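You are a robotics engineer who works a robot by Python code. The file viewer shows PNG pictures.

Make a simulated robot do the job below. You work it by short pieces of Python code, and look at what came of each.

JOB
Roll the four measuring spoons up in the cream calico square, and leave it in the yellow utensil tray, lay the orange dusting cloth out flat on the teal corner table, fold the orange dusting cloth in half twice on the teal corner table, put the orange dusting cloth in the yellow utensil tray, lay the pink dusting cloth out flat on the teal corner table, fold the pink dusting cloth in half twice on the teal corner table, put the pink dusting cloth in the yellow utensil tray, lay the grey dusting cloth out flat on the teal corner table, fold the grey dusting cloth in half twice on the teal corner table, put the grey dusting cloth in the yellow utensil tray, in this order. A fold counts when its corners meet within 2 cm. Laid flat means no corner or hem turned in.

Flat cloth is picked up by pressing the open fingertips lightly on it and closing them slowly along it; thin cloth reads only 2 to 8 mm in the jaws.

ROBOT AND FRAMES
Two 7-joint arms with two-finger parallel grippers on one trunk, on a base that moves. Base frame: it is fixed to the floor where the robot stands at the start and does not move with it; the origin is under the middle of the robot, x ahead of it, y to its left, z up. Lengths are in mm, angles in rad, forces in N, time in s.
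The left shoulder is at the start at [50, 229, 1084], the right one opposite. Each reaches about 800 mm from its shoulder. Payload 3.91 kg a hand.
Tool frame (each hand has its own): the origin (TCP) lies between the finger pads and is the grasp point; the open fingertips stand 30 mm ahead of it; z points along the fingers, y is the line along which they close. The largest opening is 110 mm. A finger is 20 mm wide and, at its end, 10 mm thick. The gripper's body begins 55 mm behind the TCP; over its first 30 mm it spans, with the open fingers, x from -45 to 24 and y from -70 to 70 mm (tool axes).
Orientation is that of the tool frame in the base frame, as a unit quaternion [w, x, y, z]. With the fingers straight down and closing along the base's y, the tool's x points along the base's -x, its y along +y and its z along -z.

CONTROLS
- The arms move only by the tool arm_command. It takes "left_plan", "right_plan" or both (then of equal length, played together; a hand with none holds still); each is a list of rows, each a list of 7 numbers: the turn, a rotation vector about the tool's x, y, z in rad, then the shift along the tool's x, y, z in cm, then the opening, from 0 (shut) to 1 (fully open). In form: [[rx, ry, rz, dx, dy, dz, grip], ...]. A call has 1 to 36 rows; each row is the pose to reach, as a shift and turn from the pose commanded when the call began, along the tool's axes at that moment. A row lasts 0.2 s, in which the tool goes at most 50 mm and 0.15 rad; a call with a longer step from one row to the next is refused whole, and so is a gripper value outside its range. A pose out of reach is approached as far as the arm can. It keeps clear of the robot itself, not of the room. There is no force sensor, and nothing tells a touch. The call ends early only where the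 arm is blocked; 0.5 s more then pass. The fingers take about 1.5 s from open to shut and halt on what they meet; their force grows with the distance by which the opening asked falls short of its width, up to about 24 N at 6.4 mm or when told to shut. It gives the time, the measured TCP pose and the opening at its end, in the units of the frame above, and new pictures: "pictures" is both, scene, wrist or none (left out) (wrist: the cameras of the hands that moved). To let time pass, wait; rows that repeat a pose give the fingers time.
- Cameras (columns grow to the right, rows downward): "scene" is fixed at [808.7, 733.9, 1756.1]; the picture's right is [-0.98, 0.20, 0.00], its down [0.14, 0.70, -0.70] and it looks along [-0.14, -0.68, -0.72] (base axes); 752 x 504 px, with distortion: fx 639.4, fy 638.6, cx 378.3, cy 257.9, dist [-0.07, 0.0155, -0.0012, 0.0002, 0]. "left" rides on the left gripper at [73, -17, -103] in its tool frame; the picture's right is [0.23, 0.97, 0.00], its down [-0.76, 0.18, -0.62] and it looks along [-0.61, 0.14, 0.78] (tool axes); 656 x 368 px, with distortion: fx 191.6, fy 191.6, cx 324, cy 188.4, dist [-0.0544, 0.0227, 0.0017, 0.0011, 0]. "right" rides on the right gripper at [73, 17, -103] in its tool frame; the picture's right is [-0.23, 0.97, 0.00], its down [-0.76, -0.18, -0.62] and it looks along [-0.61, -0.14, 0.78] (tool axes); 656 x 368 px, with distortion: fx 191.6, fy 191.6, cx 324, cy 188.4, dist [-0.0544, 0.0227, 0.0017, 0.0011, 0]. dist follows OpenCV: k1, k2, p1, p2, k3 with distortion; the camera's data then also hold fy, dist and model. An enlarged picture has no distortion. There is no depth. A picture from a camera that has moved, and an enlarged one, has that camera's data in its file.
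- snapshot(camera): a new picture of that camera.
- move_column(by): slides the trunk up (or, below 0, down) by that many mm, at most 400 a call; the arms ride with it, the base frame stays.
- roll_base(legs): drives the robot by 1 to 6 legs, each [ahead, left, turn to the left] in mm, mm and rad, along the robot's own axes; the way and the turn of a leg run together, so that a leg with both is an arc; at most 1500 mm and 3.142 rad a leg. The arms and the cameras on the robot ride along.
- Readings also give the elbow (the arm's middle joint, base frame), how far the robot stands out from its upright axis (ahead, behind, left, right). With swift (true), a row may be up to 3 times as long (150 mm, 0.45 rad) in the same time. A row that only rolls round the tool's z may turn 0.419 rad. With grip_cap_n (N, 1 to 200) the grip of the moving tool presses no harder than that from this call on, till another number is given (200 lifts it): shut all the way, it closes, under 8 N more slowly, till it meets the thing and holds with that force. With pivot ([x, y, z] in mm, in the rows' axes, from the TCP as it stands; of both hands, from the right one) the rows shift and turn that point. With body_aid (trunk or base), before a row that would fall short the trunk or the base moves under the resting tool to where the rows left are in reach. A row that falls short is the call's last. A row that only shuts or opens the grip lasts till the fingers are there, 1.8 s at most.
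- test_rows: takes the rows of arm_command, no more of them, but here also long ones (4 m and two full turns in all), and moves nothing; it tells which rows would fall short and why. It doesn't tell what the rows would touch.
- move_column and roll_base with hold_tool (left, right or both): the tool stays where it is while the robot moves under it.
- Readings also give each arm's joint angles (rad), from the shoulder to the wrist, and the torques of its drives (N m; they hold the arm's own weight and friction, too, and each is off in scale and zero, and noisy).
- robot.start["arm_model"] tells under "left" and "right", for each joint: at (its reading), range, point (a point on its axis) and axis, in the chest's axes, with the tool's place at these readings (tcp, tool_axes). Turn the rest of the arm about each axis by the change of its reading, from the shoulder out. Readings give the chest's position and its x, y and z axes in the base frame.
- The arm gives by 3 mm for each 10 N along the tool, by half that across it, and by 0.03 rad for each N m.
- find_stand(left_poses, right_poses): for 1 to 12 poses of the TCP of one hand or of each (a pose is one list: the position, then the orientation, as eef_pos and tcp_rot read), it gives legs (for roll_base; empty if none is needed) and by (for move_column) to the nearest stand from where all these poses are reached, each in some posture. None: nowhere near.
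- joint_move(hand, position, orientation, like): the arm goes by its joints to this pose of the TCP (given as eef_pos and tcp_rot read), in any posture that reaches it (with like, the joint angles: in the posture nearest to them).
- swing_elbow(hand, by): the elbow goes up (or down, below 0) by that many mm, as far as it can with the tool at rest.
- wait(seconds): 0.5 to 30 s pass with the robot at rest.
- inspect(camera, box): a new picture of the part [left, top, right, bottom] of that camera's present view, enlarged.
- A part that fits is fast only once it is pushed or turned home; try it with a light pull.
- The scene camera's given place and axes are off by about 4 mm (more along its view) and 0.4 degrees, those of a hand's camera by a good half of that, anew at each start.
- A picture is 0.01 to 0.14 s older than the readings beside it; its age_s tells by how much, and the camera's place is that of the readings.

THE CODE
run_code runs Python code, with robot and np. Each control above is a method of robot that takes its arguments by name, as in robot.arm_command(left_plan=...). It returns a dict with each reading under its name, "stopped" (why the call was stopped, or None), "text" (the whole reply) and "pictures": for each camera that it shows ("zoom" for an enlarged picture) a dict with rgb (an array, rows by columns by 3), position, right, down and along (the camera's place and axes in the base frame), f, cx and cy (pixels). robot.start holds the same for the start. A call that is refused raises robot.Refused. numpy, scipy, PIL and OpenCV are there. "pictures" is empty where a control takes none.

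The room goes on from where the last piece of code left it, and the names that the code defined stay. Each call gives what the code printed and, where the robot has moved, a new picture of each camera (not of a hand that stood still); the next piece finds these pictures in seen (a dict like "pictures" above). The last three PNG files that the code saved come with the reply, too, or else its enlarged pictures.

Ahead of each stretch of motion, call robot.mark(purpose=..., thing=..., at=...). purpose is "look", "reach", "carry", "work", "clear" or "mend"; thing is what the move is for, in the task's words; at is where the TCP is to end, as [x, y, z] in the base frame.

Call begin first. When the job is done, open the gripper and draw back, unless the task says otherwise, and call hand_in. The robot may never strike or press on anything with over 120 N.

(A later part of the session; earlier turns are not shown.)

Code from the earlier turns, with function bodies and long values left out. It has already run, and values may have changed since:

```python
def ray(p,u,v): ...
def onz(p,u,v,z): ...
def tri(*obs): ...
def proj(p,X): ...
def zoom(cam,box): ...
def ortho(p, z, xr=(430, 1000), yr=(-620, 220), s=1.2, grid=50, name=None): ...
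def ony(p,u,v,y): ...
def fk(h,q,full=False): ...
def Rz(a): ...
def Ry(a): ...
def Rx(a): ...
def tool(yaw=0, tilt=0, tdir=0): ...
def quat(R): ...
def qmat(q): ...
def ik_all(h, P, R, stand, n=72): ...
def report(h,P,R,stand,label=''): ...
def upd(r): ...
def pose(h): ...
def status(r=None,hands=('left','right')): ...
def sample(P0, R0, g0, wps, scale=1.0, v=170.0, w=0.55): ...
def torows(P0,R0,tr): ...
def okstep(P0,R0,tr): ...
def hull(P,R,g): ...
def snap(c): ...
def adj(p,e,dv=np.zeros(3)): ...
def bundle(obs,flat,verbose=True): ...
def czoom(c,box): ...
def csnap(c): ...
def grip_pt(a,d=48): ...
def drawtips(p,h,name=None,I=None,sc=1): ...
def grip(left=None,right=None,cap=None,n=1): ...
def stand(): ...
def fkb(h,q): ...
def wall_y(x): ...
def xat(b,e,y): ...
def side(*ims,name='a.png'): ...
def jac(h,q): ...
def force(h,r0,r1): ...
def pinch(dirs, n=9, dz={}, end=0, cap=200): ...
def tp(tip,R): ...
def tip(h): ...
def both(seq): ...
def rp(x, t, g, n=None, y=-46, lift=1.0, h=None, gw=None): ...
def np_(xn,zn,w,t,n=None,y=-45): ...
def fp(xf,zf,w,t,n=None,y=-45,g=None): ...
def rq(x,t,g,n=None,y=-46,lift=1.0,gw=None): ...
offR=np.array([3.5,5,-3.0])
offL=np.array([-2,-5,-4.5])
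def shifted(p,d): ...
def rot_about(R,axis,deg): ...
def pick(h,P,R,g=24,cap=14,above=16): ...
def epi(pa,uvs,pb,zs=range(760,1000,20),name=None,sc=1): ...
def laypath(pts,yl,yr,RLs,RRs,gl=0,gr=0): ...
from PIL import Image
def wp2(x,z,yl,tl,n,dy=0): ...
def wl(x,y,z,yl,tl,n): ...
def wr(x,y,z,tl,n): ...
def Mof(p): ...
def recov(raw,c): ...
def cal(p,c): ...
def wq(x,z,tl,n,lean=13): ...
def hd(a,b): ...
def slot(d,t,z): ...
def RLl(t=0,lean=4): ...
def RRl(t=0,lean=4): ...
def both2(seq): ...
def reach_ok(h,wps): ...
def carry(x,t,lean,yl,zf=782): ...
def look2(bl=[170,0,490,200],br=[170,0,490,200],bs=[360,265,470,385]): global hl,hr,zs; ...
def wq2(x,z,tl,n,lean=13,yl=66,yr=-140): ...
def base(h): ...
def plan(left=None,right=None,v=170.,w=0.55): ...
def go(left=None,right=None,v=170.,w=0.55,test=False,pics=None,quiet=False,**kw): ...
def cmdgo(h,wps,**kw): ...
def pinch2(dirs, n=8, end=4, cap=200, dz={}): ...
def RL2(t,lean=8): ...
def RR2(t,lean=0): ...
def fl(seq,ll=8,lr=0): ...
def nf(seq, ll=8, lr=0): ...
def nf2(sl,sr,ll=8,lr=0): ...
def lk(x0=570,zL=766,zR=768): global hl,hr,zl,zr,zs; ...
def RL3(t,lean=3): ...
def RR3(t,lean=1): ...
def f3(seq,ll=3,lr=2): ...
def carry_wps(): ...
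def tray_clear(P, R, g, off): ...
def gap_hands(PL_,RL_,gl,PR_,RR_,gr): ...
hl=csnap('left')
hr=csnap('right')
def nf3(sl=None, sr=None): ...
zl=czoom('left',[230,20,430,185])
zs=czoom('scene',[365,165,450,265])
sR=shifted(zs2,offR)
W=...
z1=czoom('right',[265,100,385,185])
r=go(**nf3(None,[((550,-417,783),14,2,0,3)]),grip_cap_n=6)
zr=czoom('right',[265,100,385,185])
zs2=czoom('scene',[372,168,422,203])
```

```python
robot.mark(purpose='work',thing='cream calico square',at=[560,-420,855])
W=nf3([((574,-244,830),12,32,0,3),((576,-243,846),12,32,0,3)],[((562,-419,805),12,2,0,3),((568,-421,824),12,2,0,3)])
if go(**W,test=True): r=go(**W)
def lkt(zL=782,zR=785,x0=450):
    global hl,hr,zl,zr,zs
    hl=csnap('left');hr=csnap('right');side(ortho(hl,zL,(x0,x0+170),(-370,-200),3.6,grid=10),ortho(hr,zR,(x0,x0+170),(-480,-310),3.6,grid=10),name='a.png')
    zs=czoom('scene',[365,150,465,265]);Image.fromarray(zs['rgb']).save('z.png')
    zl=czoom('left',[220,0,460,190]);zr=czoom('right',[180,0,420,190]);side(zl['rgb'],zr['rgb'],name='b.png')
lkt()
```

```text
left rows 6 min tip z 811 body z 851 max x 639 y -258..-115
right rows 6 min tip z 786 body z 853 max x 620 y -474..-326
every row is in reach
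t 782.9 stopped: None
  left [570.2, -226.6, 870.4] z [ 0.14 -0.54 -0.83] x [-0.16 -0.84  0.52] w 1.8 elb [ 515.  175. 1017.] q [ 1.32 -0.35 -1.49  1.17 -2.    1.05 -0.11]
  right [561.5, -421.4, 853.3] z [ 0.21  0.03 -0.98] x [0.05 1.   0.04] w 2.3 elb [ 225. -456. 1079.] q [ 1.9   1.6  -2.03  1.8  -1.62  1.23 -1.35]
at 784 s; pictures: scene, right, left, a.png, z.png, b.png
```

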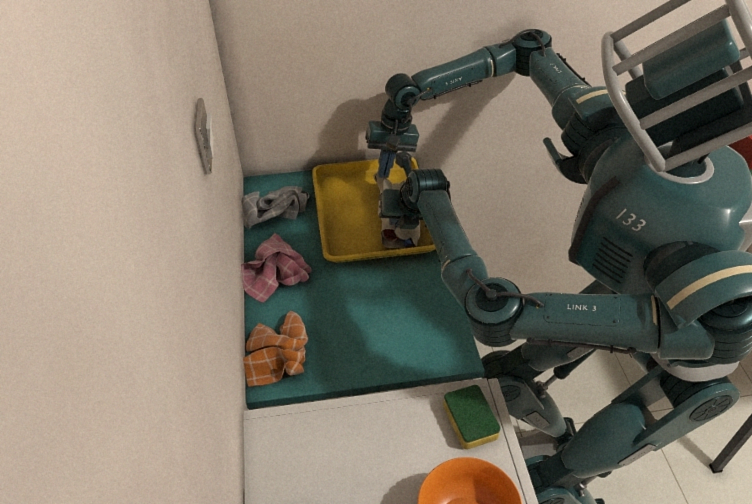

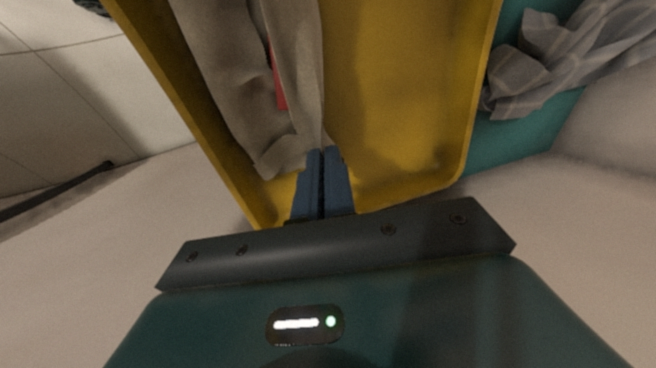

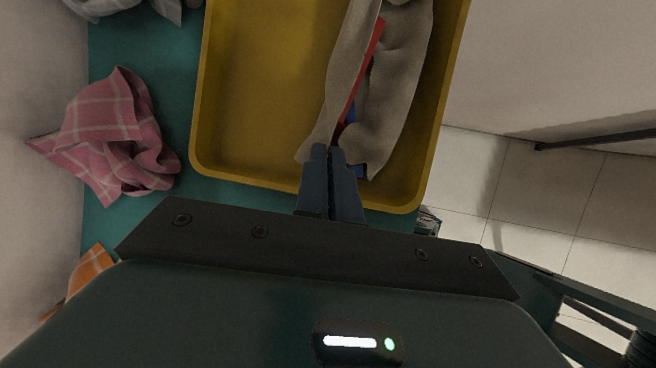

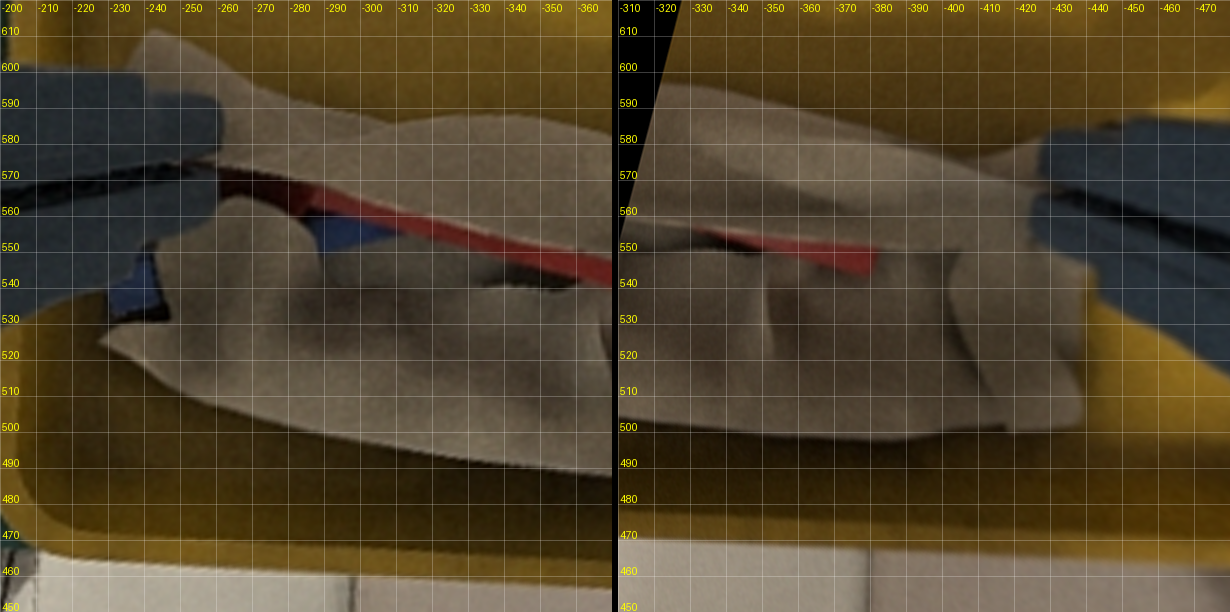

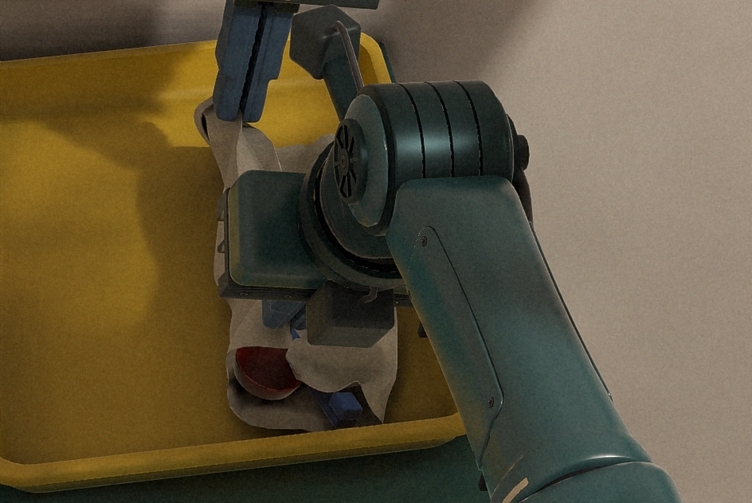

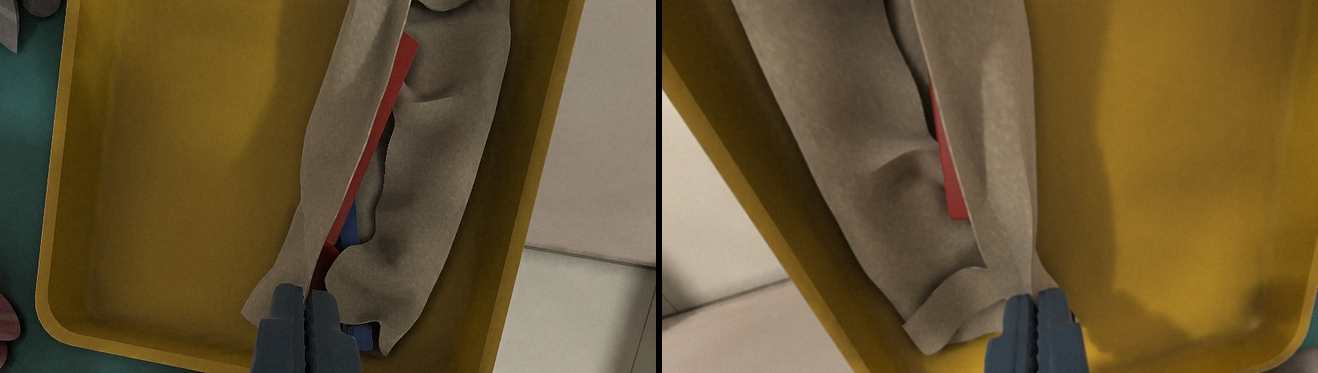

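```python
z1=czoom('left',[325,10,425,100]);z2=czoom('left',[310,85,410,185]);side(z1['rgb'],z2['rgb'],name='b.png')
zs=czoom('scene',[378,222,426,254]);z3=czoom('right',[200,0,330,130]);side(zs['rgb'],z3['rgb'],name='z.png')
```

```text
at 784 s; pictures: b.png, z.png
```

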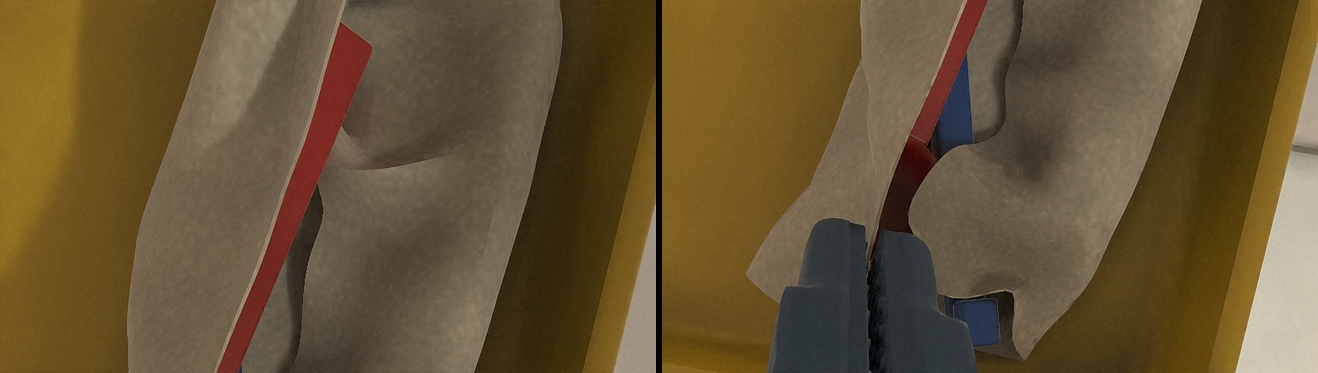

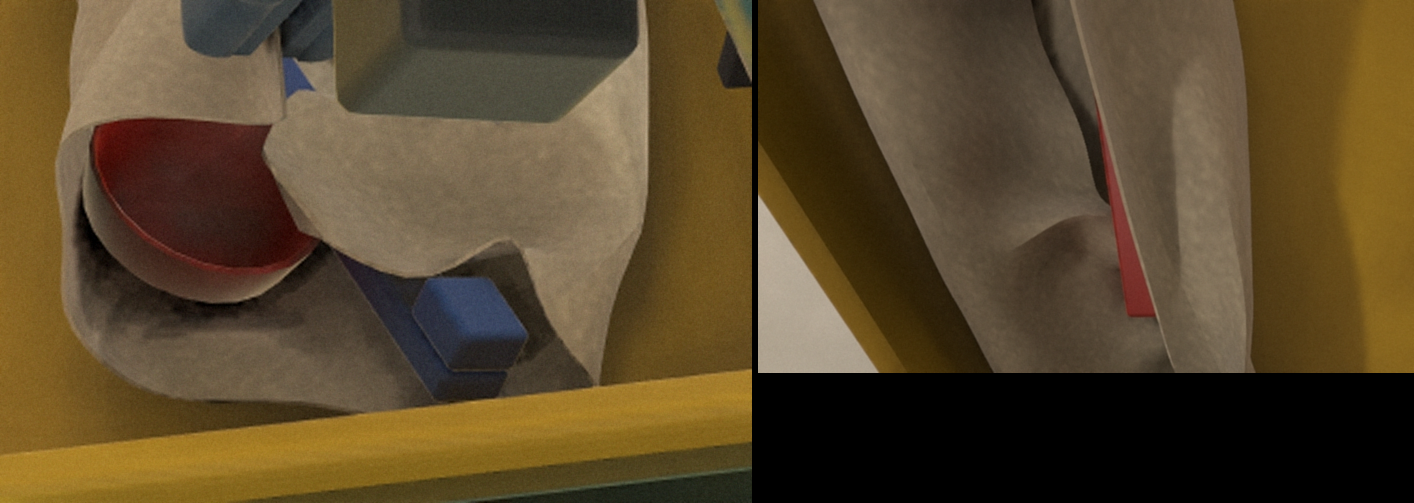

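```python
robot.mark(purpose='mend',thing='cream calico square',at=[615,-420,810])
W=nf3([((612,-243,832),20,33,0,3),((645,-243,803),27,35,0,4),((655,-243,790),28,35,0,2)],[((598,-421,812),8,2,0,3),((624,-421,790),2,2,0,4),((630,-421,777),0,2,0,2)])
if go(**W,test=True):
    r=go(**W)
    b=RRl(0,2);b2=RRl(0,12)
    r=go(right=[(tp([630,-421,778],b),b,20,2),(tp([625,-415,810],b),b,26,2),(tp([585,-365,830],b2),b2,30,4)],grip_cap_n=200)
    lkt(778,780,490)
```

```text
left rows 9 min tip z 780 body z 796 max x 701 y -256..-108
right rows 9 min tip z 777 body z 860 max x 701 y -476..-330
every row is in reach
t 786.2 stopped: None
  left [643.4, -225.1, 811.0] z [ 0.35 -0.6  -0.72] x [-0.32 -0.8   0.51] w 1.8 elb [508. 177. 991.] q [ 1.24 -0.35 -1.63  0.99 -2.22  0.75 -0.22]
  right [629.6, -420.8, 808.5] z [-0.    0.03 -1.  ] x [0.06 1.   0.03] w 2.3 elb [ 347. -431. 1101.] q [ 1.78  1.18 -2.15  1.35 -1.37  1.21 -1.44]
t 788.9 stopped: None
  right [584.4, -370.3, 860.0] z [ 0.01  0.21 -0.98] x [0.06 0.98 0.21] w 29.2 elb [ 289. -449. 1100.] q [ 1.89  1.38 -2.07  1.64 -1.32  1.34 -1.35]
at 789 s; pictures: scene, right, left, a.png, z.png, b.png
```

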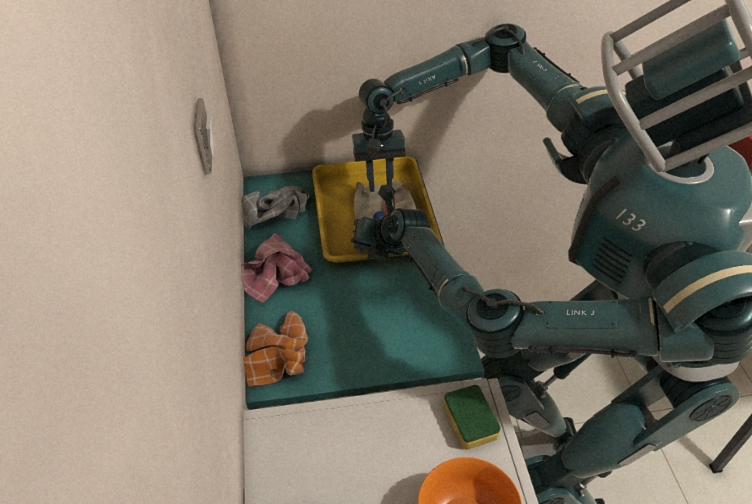

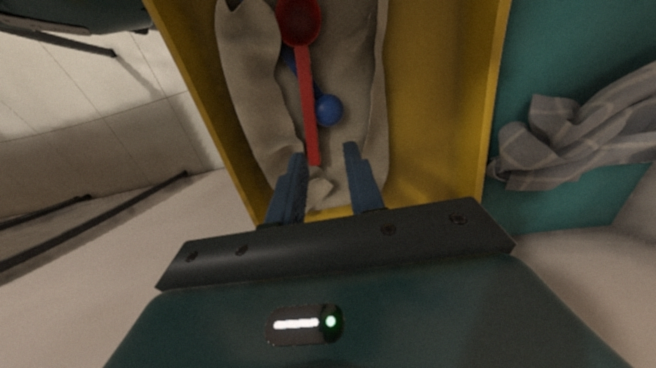

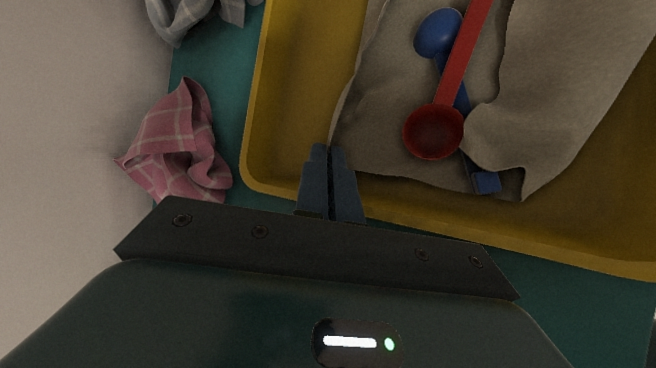

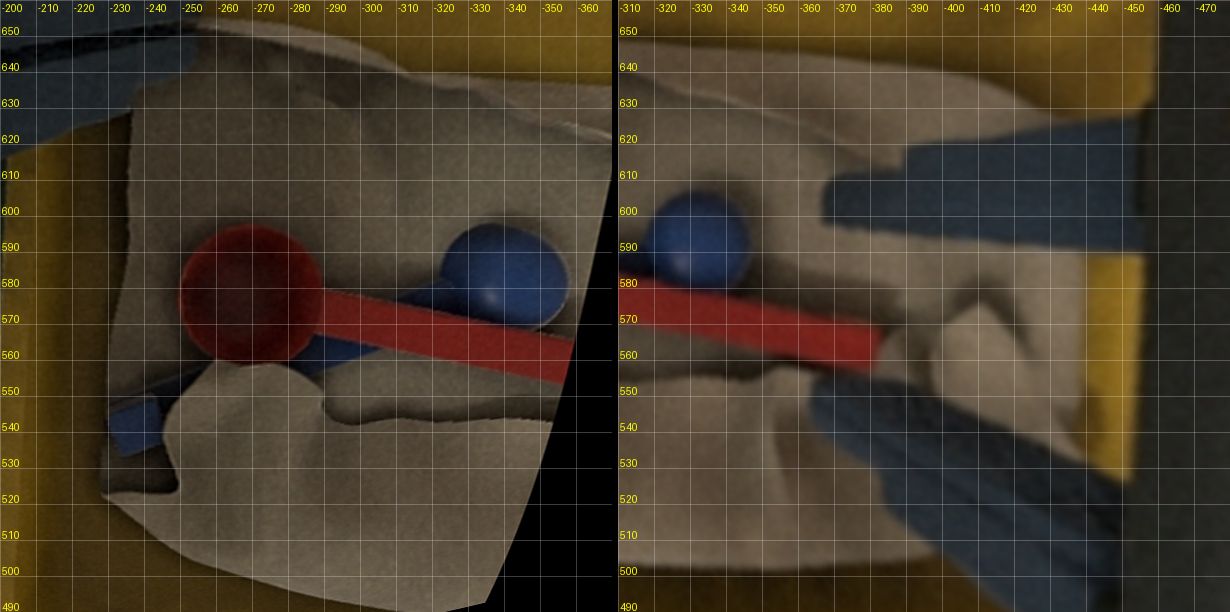

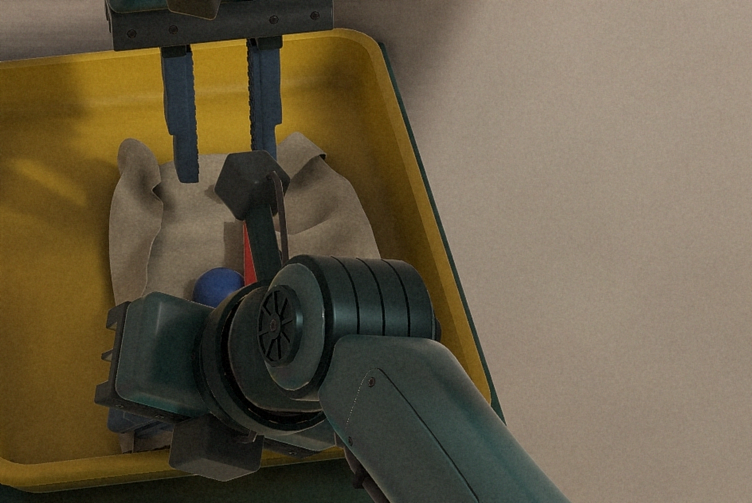

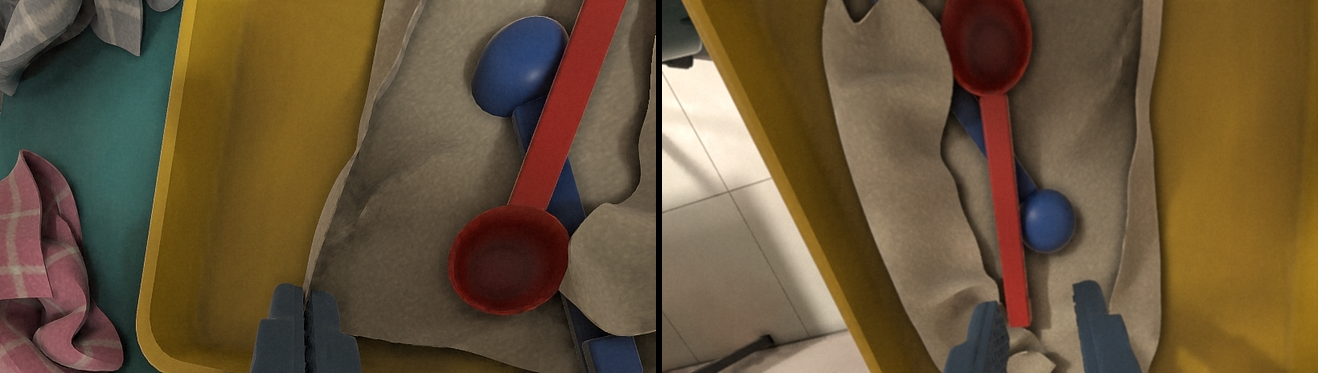

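```python
zl=czoom('left',[440,0,600,210]);zr=czoom('right',[205,0,345,130]);side(zl['rgb'],zr['rgb'],name='b.png')
zr2=czoom('right',[230,100,400,225]);Image.fromarray(zr2['rgb']).save('z.png')
```

```text
at 789 s; pictures: b.png, z.png
```

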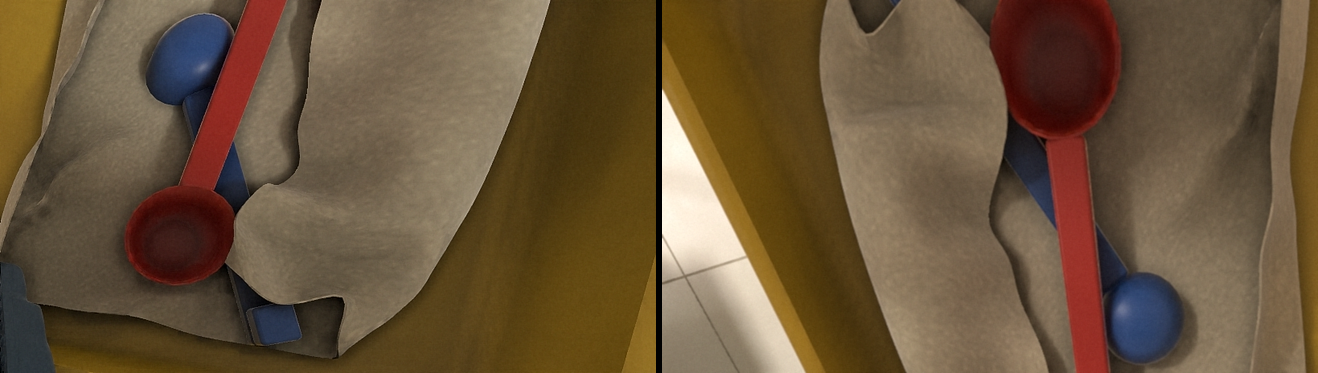

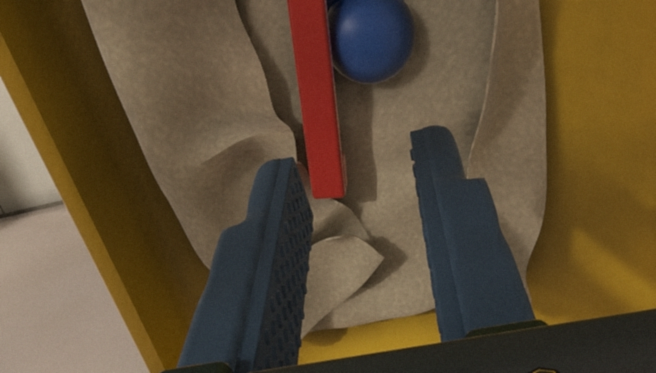

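```python
zlR=shifted(zl,offR-offL)
print('check red neck',tri((zr,386,139),(zlR,216,190)),tri((zr,423,137),(zlR,181,185)))
print('valley',tri((zr,328,212),(zlR,296,175)))
print('lobe',tri((zr,345,125),(zlR,266,186)))
print('lobe tip',tri((zr,325,35),(zlR,230,258)))
print('notch',tri((zr,205,34),(zlR,340,297)))
for u,v in((328,212),(345,260),(365,320),(385,370)): print([onz(zr,u,v,z).round() for z in (772,778,784)])
for u,v in((298,160),(303,110),(310,60),(318,10)): print([onz(zlR,u,v,z).round() for z in (772,778,784)])
```

```text
check red neck (array([ 576.5016836 , -275.40839913,  784.55897673]), [3.4, 3.4]) (array([ 587.73787865, -278.14749219,  783.03436637]), [3.0, 3.0])
valley (array([ 548.90612965, -285.55394546,  773.11480946]), [3.7, 3.7])
lobe (array([ 566.75843052, -271.27940578,  797.28439861]), [4.8, 4.8])
lobe tip (array([ 569.35926404, -249.27597138,  788.22276502]), [3.0, 3.0])
notch (array([ 536.99121909, -238.31437022,  787.74096815]), [2.8, 2.8])
[array([ 552., -286.,  772.]), array([ 554., -287.,  778.]), array([ 555., -288.,  784.])]
[array([ 552., -301.,  772.]), array([ 554., -302.,  778.]), array([ 555., -302.,  784.])]
[array([ 552., -322.,  772.]), array([ 553., -322.,  778.]), array([ 555., -322.,  784.])]
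[array([ 553., -341.,  772.]), array([ 554., -340.,  778.]), array([ 556., -339.,  784.])]
[array([ 545., -291.,  772.]), array([ 547., -289.,  778.]), array([ 549., -286.,  784.])]
[array([ 546., -310.,  772.]), array([ 548., -307.,  778.]), array([ 550., -303.,  784.])]
[array([ 546., -329.,  772.]), array([ 548., -325.,  778.]), array([ 550., -320.,  784.])]
[array([ 546., -348.,  772.]), array([ 548., -343.,  778.]), array([ 550., -338.,  784.])]
at 789 s; pictures: none, as the robot has not moved
```

```python
def ff(seq):
    # right hand, end edge of the FAR pad: (point, tilt, lean, opening, rows)
    o=[]
    for p,t,l,g,n in seq:
        R=RRl(t,l);o.append((tp(p,R)-R[:,1]*np.sign(R[0,1])*g/2,R,g,n))
    return dict(right=o)
W=ff([((560,-310,815),-4,18,30,4),((556,-301,797),-6,20,30,3)])
for p in([556,-301,797],[556,-301,775],[610,-305,800],[615,-305,785]):
    w=ff([(p,-6,20,30,1)])['right'][0];print(gap_hands(*pose('left'),2,w[0],w[1],w[2]))
robot.mark(purpose='reach',thing='cream calico square',at=[543,-311,803])
if go(**W,test=True): r=go(**W)
hr=csnap('right');zr=czoom('right',[255,90,395,190])
side(ortho(hr,778,(510,610),(-350,-250),4,grid=10),ortho(hr,786,(510,610),(-350,-250),4,grid=10),zr['rgb'],name='a.png')
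```

```text
(9.2, array([ 597., -249.,  932.]), array([ 598., -255.,  939.]))
(7.0, array([ 578., -248.,  922.]), array([ 576., -254.,  919.]))
(11.3, array([ 616., -250.,  943.]), array([ 608., -257.,  947.]))
(13.2, array([ 616., -250.,  943.]), array([ 613., -257.,  932.]))
right rows 7 min tip z 793 body z 855 max x 648 y -438..-254
every row is in reach
t 790.6 stopped: None
  right [543.2, -309.9, 826.8] z [-0.08  0.35 -0.93] x [0.09 0.94 0.34] w 29.2 elb [ 279. -452. 1090.] q [ 1.79  1.41 -2.08  1.79 -1.22  1.26 -1.27]
at 791 s; pictures: scene, right, a.png
```

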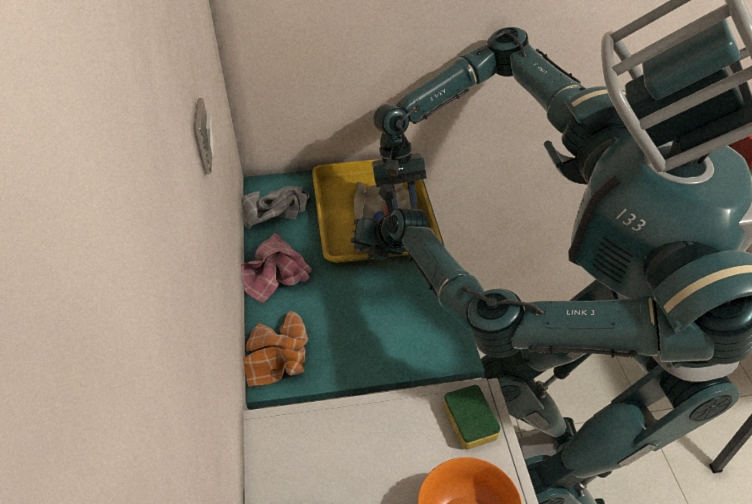

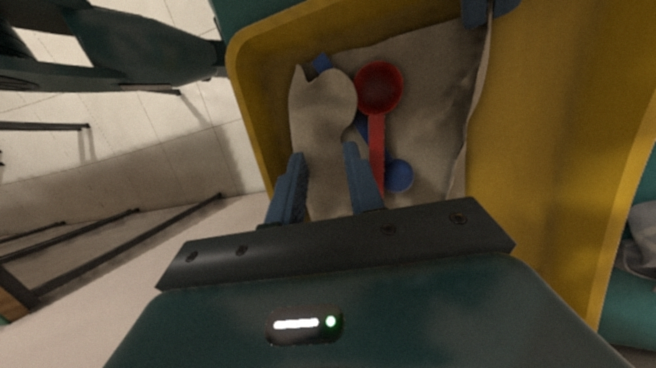

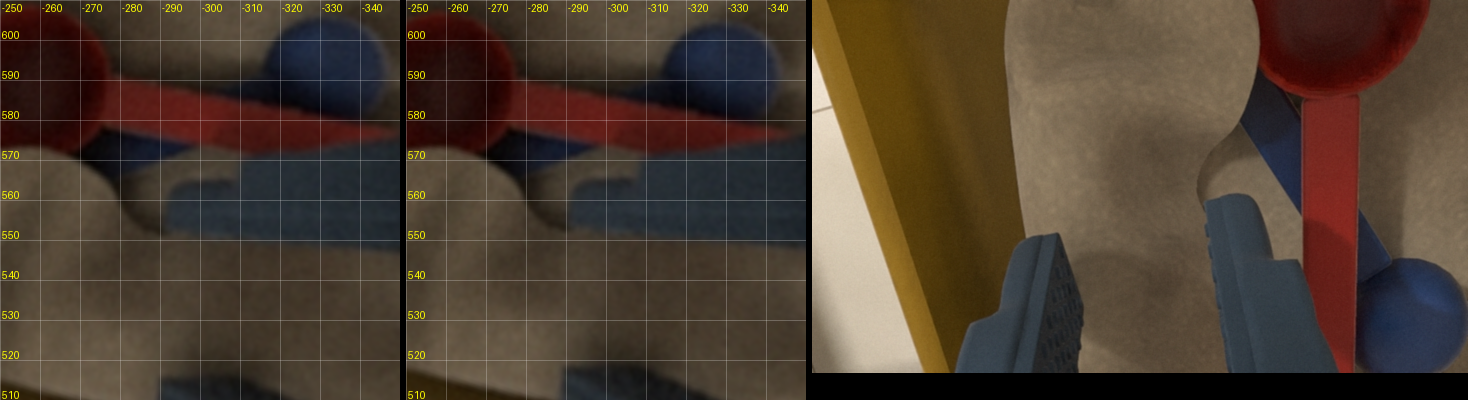

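```python
W=ff([((557.5,-301,788),-11,22,58,3),((557.5,-301,774.5),-11,22,58,3),((549,-301,774.5),-11,22,50,2),((544,-301,782),-11,22,40,2),((539,-301,790),-10,22,24,2)])
if go(**W,test=True): r=go(**W)
zr=czoom('right',[255,70,395,190]);zl=czoom('left',[440,0,640,200]);side(zl['rgb'],zr['rgb'],name='b.png')
```

```text
right rows 12 min tip z 769 body z 827 max x 626 y -407..-256
every row is in reach
t 793.3 stopped: None
  right [530.8, -311.2, 819.5] z [-0.14  0.38 -0.91] x [0.12 0.92 0.37] w 23.9 elb [ 281. -451. 1090.] q [ 1.77  1.4  -2.1   1.76 -1.16  1.29 -1.3 ]
at 794 s; pictures: scene, right, b.png
```

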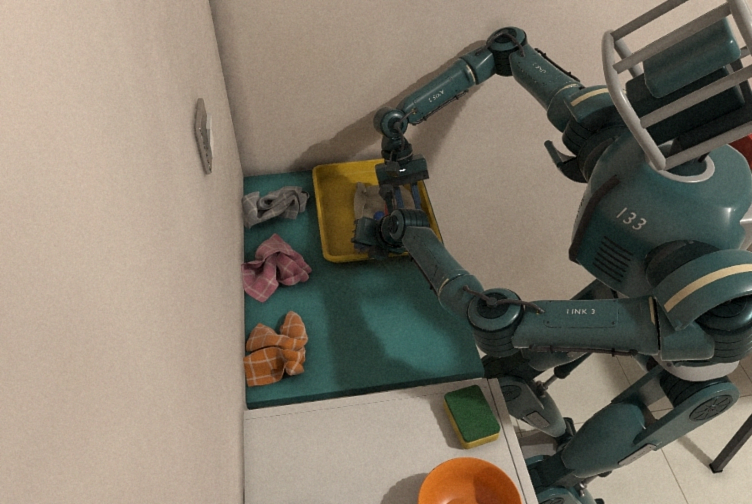

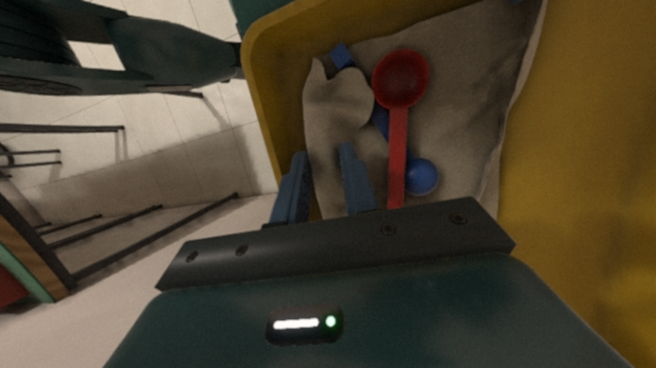

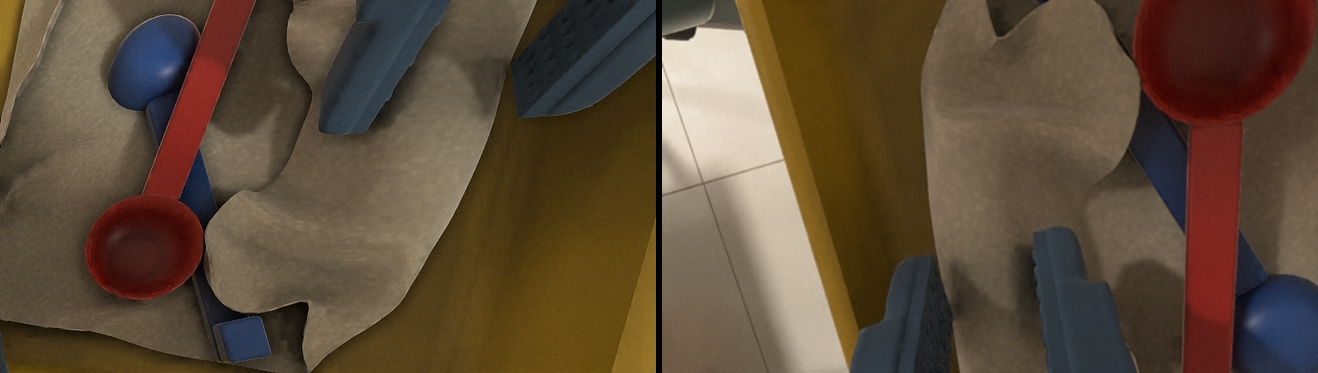

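```python
W=ff([((553,-294,794),-6,22,30,2),((558,-293,782),-4,22,30,2),((577,-293,782),-4,22,30,4),((574,-305,803),-4,20,30,2),((585,-385,815),-4,6,36,5),((590,-404,805),-4,2,40,2)])
a=RLl(28,35);a2=RLl(12,33);a3=RLl(2,33)
WL=[(None,None,0,10),(tp([653,-243,791],a),a,16,2),(tp([640,-235,815],a),a,24,2),(tp([590,-238,822],a2),a2,34,3),(tp([556,-248,812],a3),a3,40,3)]
robot.mark(purpose='reach',thing='cream calico square',at=[570,-404,835])
if go(left=WL,**W,test=True): r=go(left=WL,**W,grip_cap_n=200)
lkt(786,776,490)
```

```text
left rows 20 min tip z 777 body z 796 max x 701 y -261..-100
right rows 20 min tip z 778 body z 840 max x 652 y -458..-251
every row is in reach
t 798.6 stopped: None
  left [554.6, -231.6, 837.0] z [-0.01 -0.54 -0.84] x [-0.06 -0.84  0.54] w 39.8 elb [504. 168. 995.] q [ 1.23 -0.38 -1.48  1.06 -1.87  1.03 -0.2 ]
  right [572.0, -403.3, 836.8] z [-0.07  0.04 -1.  ] x [0.06 1.   0.03] w 39.8 elb [ 295. -448. 1096.] q [ 1.79  1.36 -2.02  1.62 -1.48  1.39 -1.32]
at 799 s; pictures: scene, right, left, a.png, z.png, b.png
```

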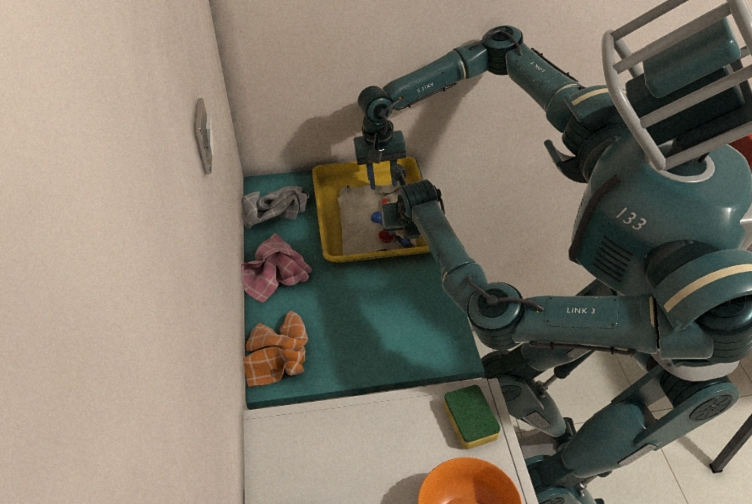

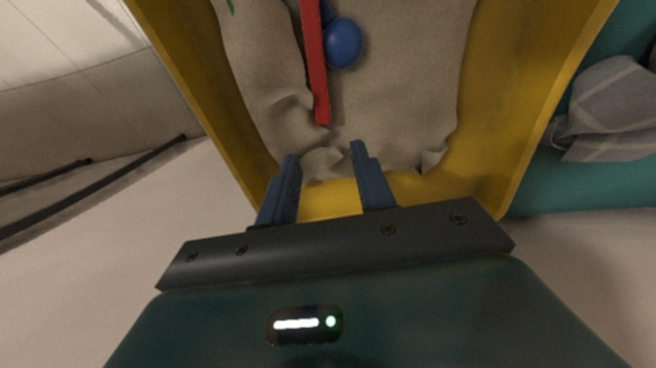

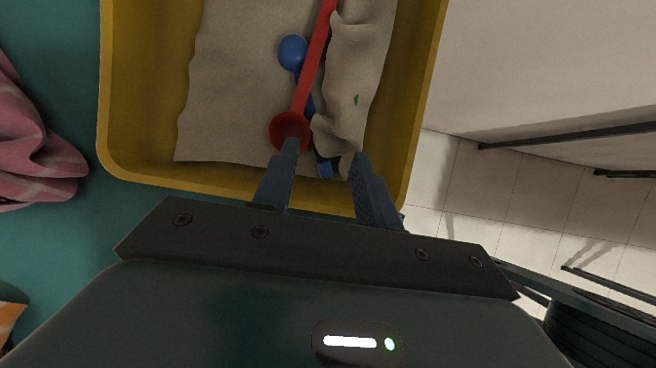

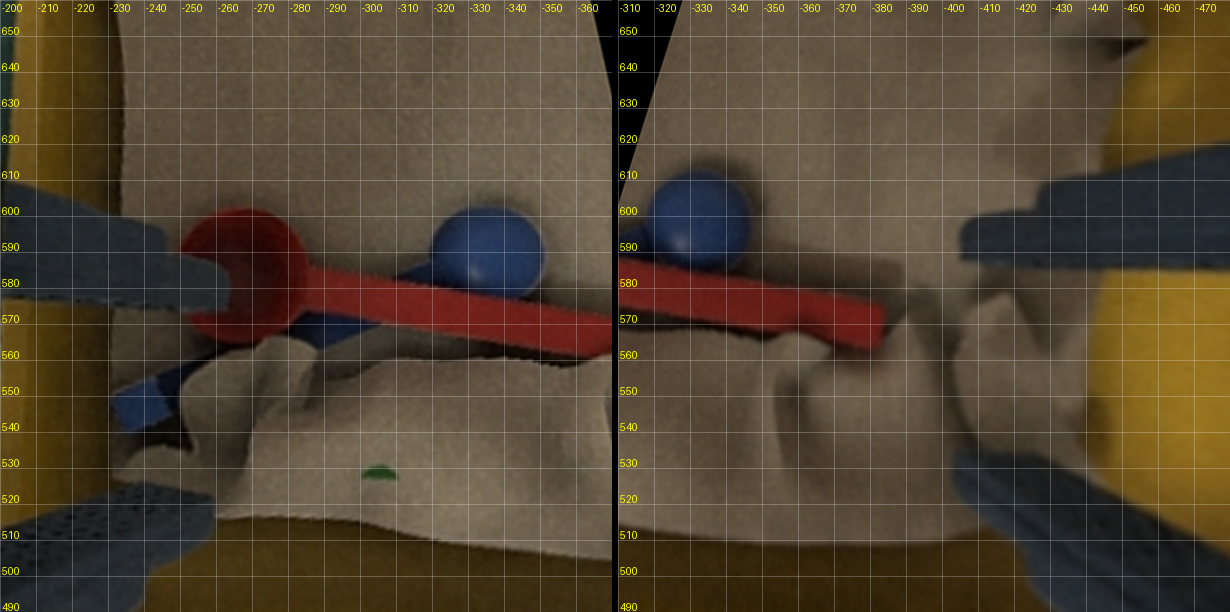

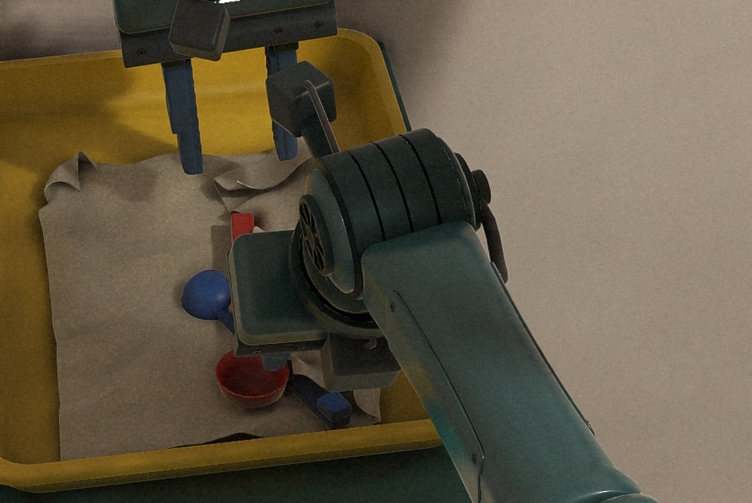

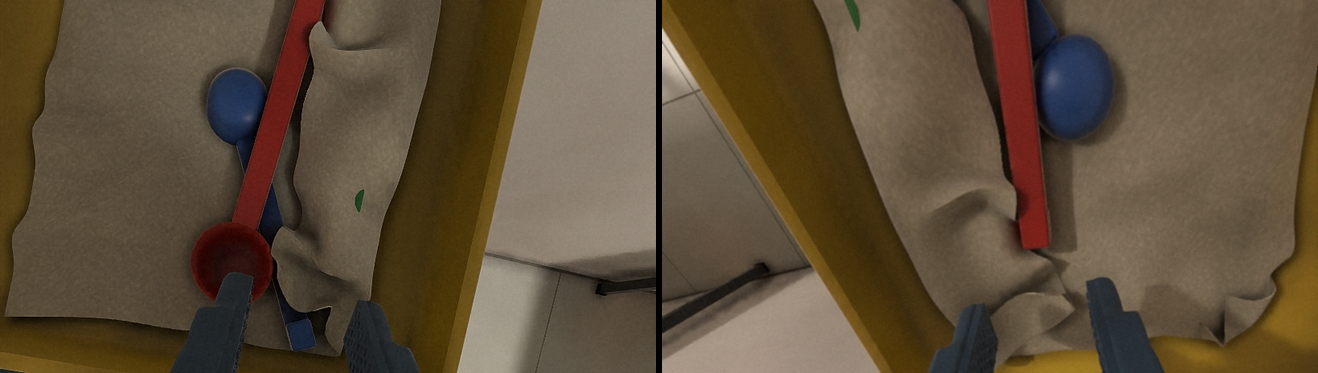

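```python
sR=shifted(zs,offR)
print('corner',tri((zr,411,303),(sR,215,187)))
print('corner2',tri((zr,400,268),(sR,218,208)))
print('red end',tri((zr,388,246),(sR,231,213)))
z1=czoom('right',[280,115,370,190]);z2=czoom('scene',[382,175,422,202]);side(z1['rgb'],z2['rgb'],name='b.png')
```

```text
corner (array([ 577.36117209, -418.29916295,  769.25642137]), [1.2, 1.2])
corner2 (array([ 578.31621145, -397.89672072,  771.42348308]), [0.4, 0.4])
red end (array([ 575.37222579, -383.61634888,  779.05399854]), [0.9, 0.9])
at 799 s; pictures: b.png
```

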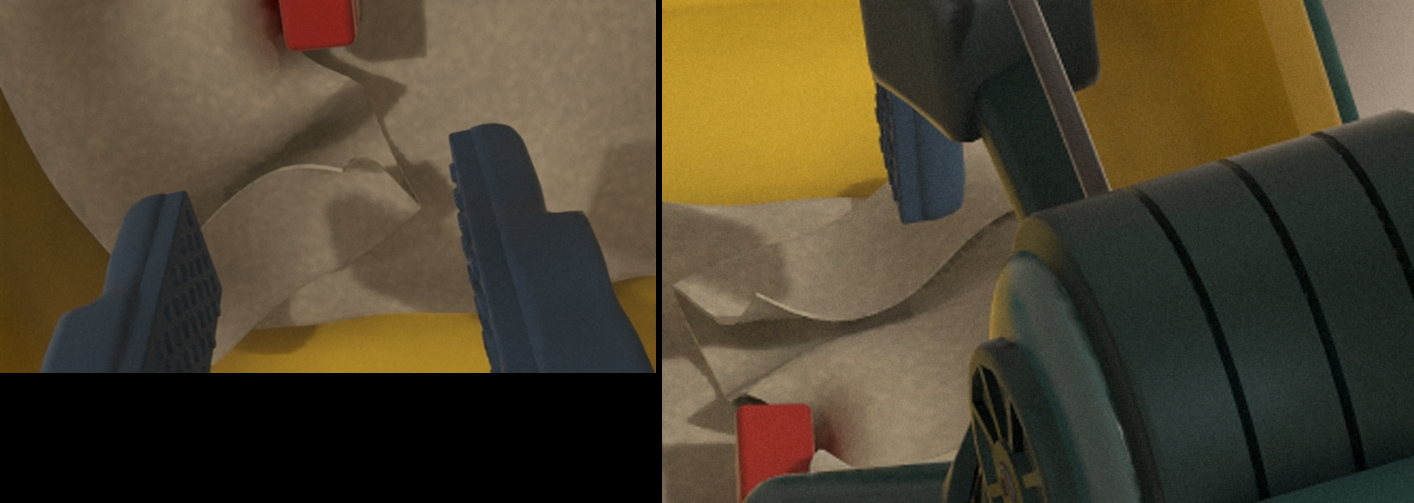

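```python
a=RLl(10,30)
Rr0=tool(-98);robot.mark(purpose='mend',thing='red measuring spoon',at=[586,-297,808])
W=dict(left=[(tp([552,-215,835],a),a,30,3),(tp([560,-110,850],a),a,30,5)],right=[(None,None,24,3),(tp([586,-340,818],Rr0),Rr0,22,4),(tp([586,-299,803],Rr0),Rr0,22,3)])
if go(**W,test=True): r=go(**W)
hr=csnap('right');zr=czoom('right',[225,20,425,190])
side(ortho(hr,786,(520,640),(-340,-220),4,grid=10),zr['rgb'],name='a.png')
```

```text
left rows 10 min tip z 811 body z 861 max x 625 y -256..14
right rows 10 min tip z 803 body z 885 max x 659 y -458..-202
every row is in reach
t 801.0 stopped: None
  left [555.1, -94.3, 875.4] z [ 0.12 -0.51 -0.85] x [-0.14 -0.86  0.49] w 29.9 elb [ 547.  302. 1016.] q [ 1.34  0.07 -1.5   1.73 -1.98  1.14  0.04]
  right [585.3, -297.7, 833.2] z [ 0.  0. -1.] x [0.14 0.99 0.  ] w 22.3 elb [ 331. -437. 1104.] q [ 1.82  1.23 -2.07  1.87 -1.57  1.3  -0.86]
at 801 s; pictures: scene, right, left, a.png
```

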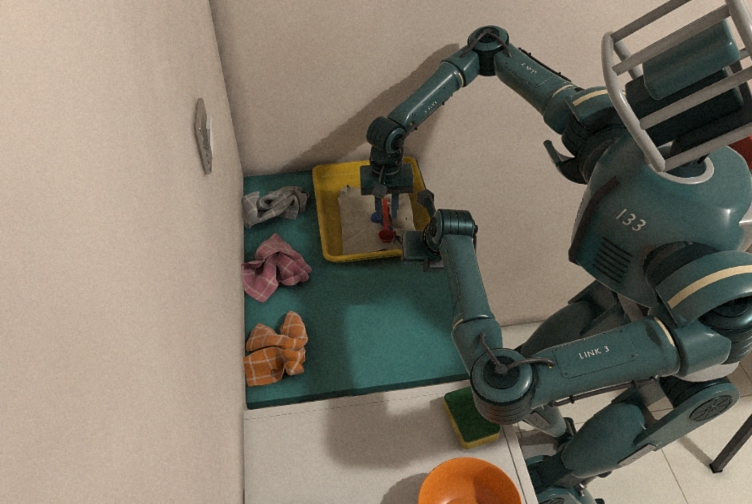

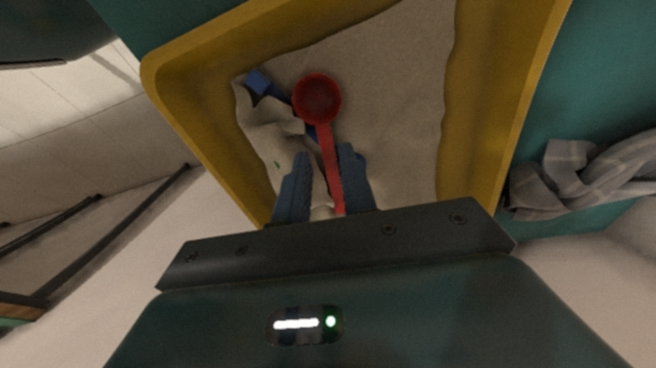

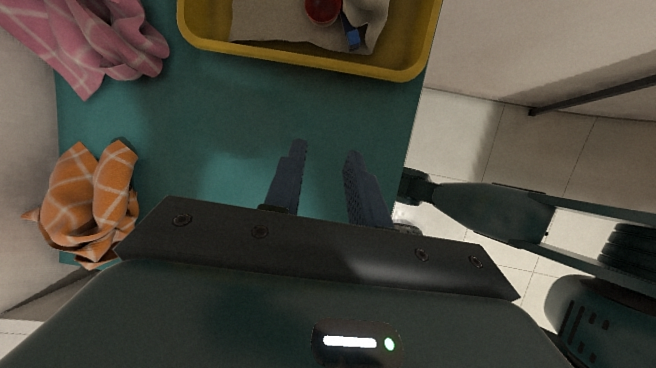

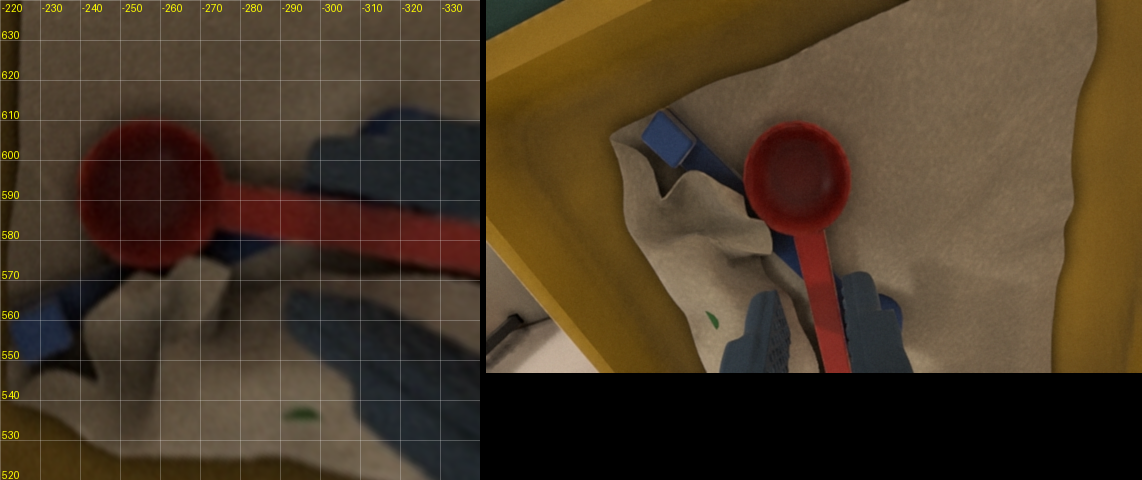

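```python
Rr0=tool(-99)
r=go(right=[([588,-294,821],Rr0,20,2),([588,-294,809.5],Rr0,20,3)])
r=go(right=[([588,-294,809.5],Rr0,0,2)],grip_cap_n=10)
print(r['right_width'])
if 9<r['right_width']<16:
    R1=tool(-93.5)
    r=go(right=[([592,-295,830],Rr0,0,3),([625,-303,836],R1,0,3),([652,-310,822],R1,0,3),([653,-310,810.2],R1,0,3)])
    r=go(right=[([653,-310,810.2],R1,26,2),([648,-316,832],R1,30,2),([590,-362,845],RRl(-8,0),40,4)],grip_cap_n=200)
hr=csnap('right');zr=czoom('right',[200,0,440,190])
side(ortho(hr,782,(490,680),(-440,-260),3.5,grid=10),zr['rgb'],name='a.png')
zs=czoom('scene',[335,165,435,255]);Image.fromarray(zs['rgb']).save('z.png')
```

```text
t 802.3 stopped: None
  right [587.5, -293.2, 809.8] z [ 0.  0. -1.] x [0.16 0.99 0.  ] w 20.2 elb [ 341. -434. 1099.] q [ 1.76  1.2  -2.08  1.85 -1.59  1.24 -0.83]
t 803.5 stopped: None
  right [587.5, -293.2, 809.8] z [ 0.  0. -1.] x [0.16 0.99 0.  ] w 11.5 elb [ 341. -434. 1099.] q [ 1.76  1.2  -2.08  1.85 -1.59  1.24 -0.83]
11.5
t 806.4 stopped: None
  right [652.5, -309.7, 810.3] z [-0.  0. -1.] x [0.06 1.   0.  ] w 11.5 elb [ 388. -410. 1102.] q [ 1.72  1.03 -2.05  1.54 -1.48  1.22 -1.08]
t 808.7 stopped: None
  right [589.4, -361.8, 845.5] z [-0.14  0.01 -0.99] x [ 0.06  1.   -0.  ] w 40.2 elb [ 333. -436. 1105.] q [ 1.81  1.23 -2.04  1.62 -1.45  1.46 -1.2 ]
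at 809 s; pictures: scene, right, a.png, z.png
```

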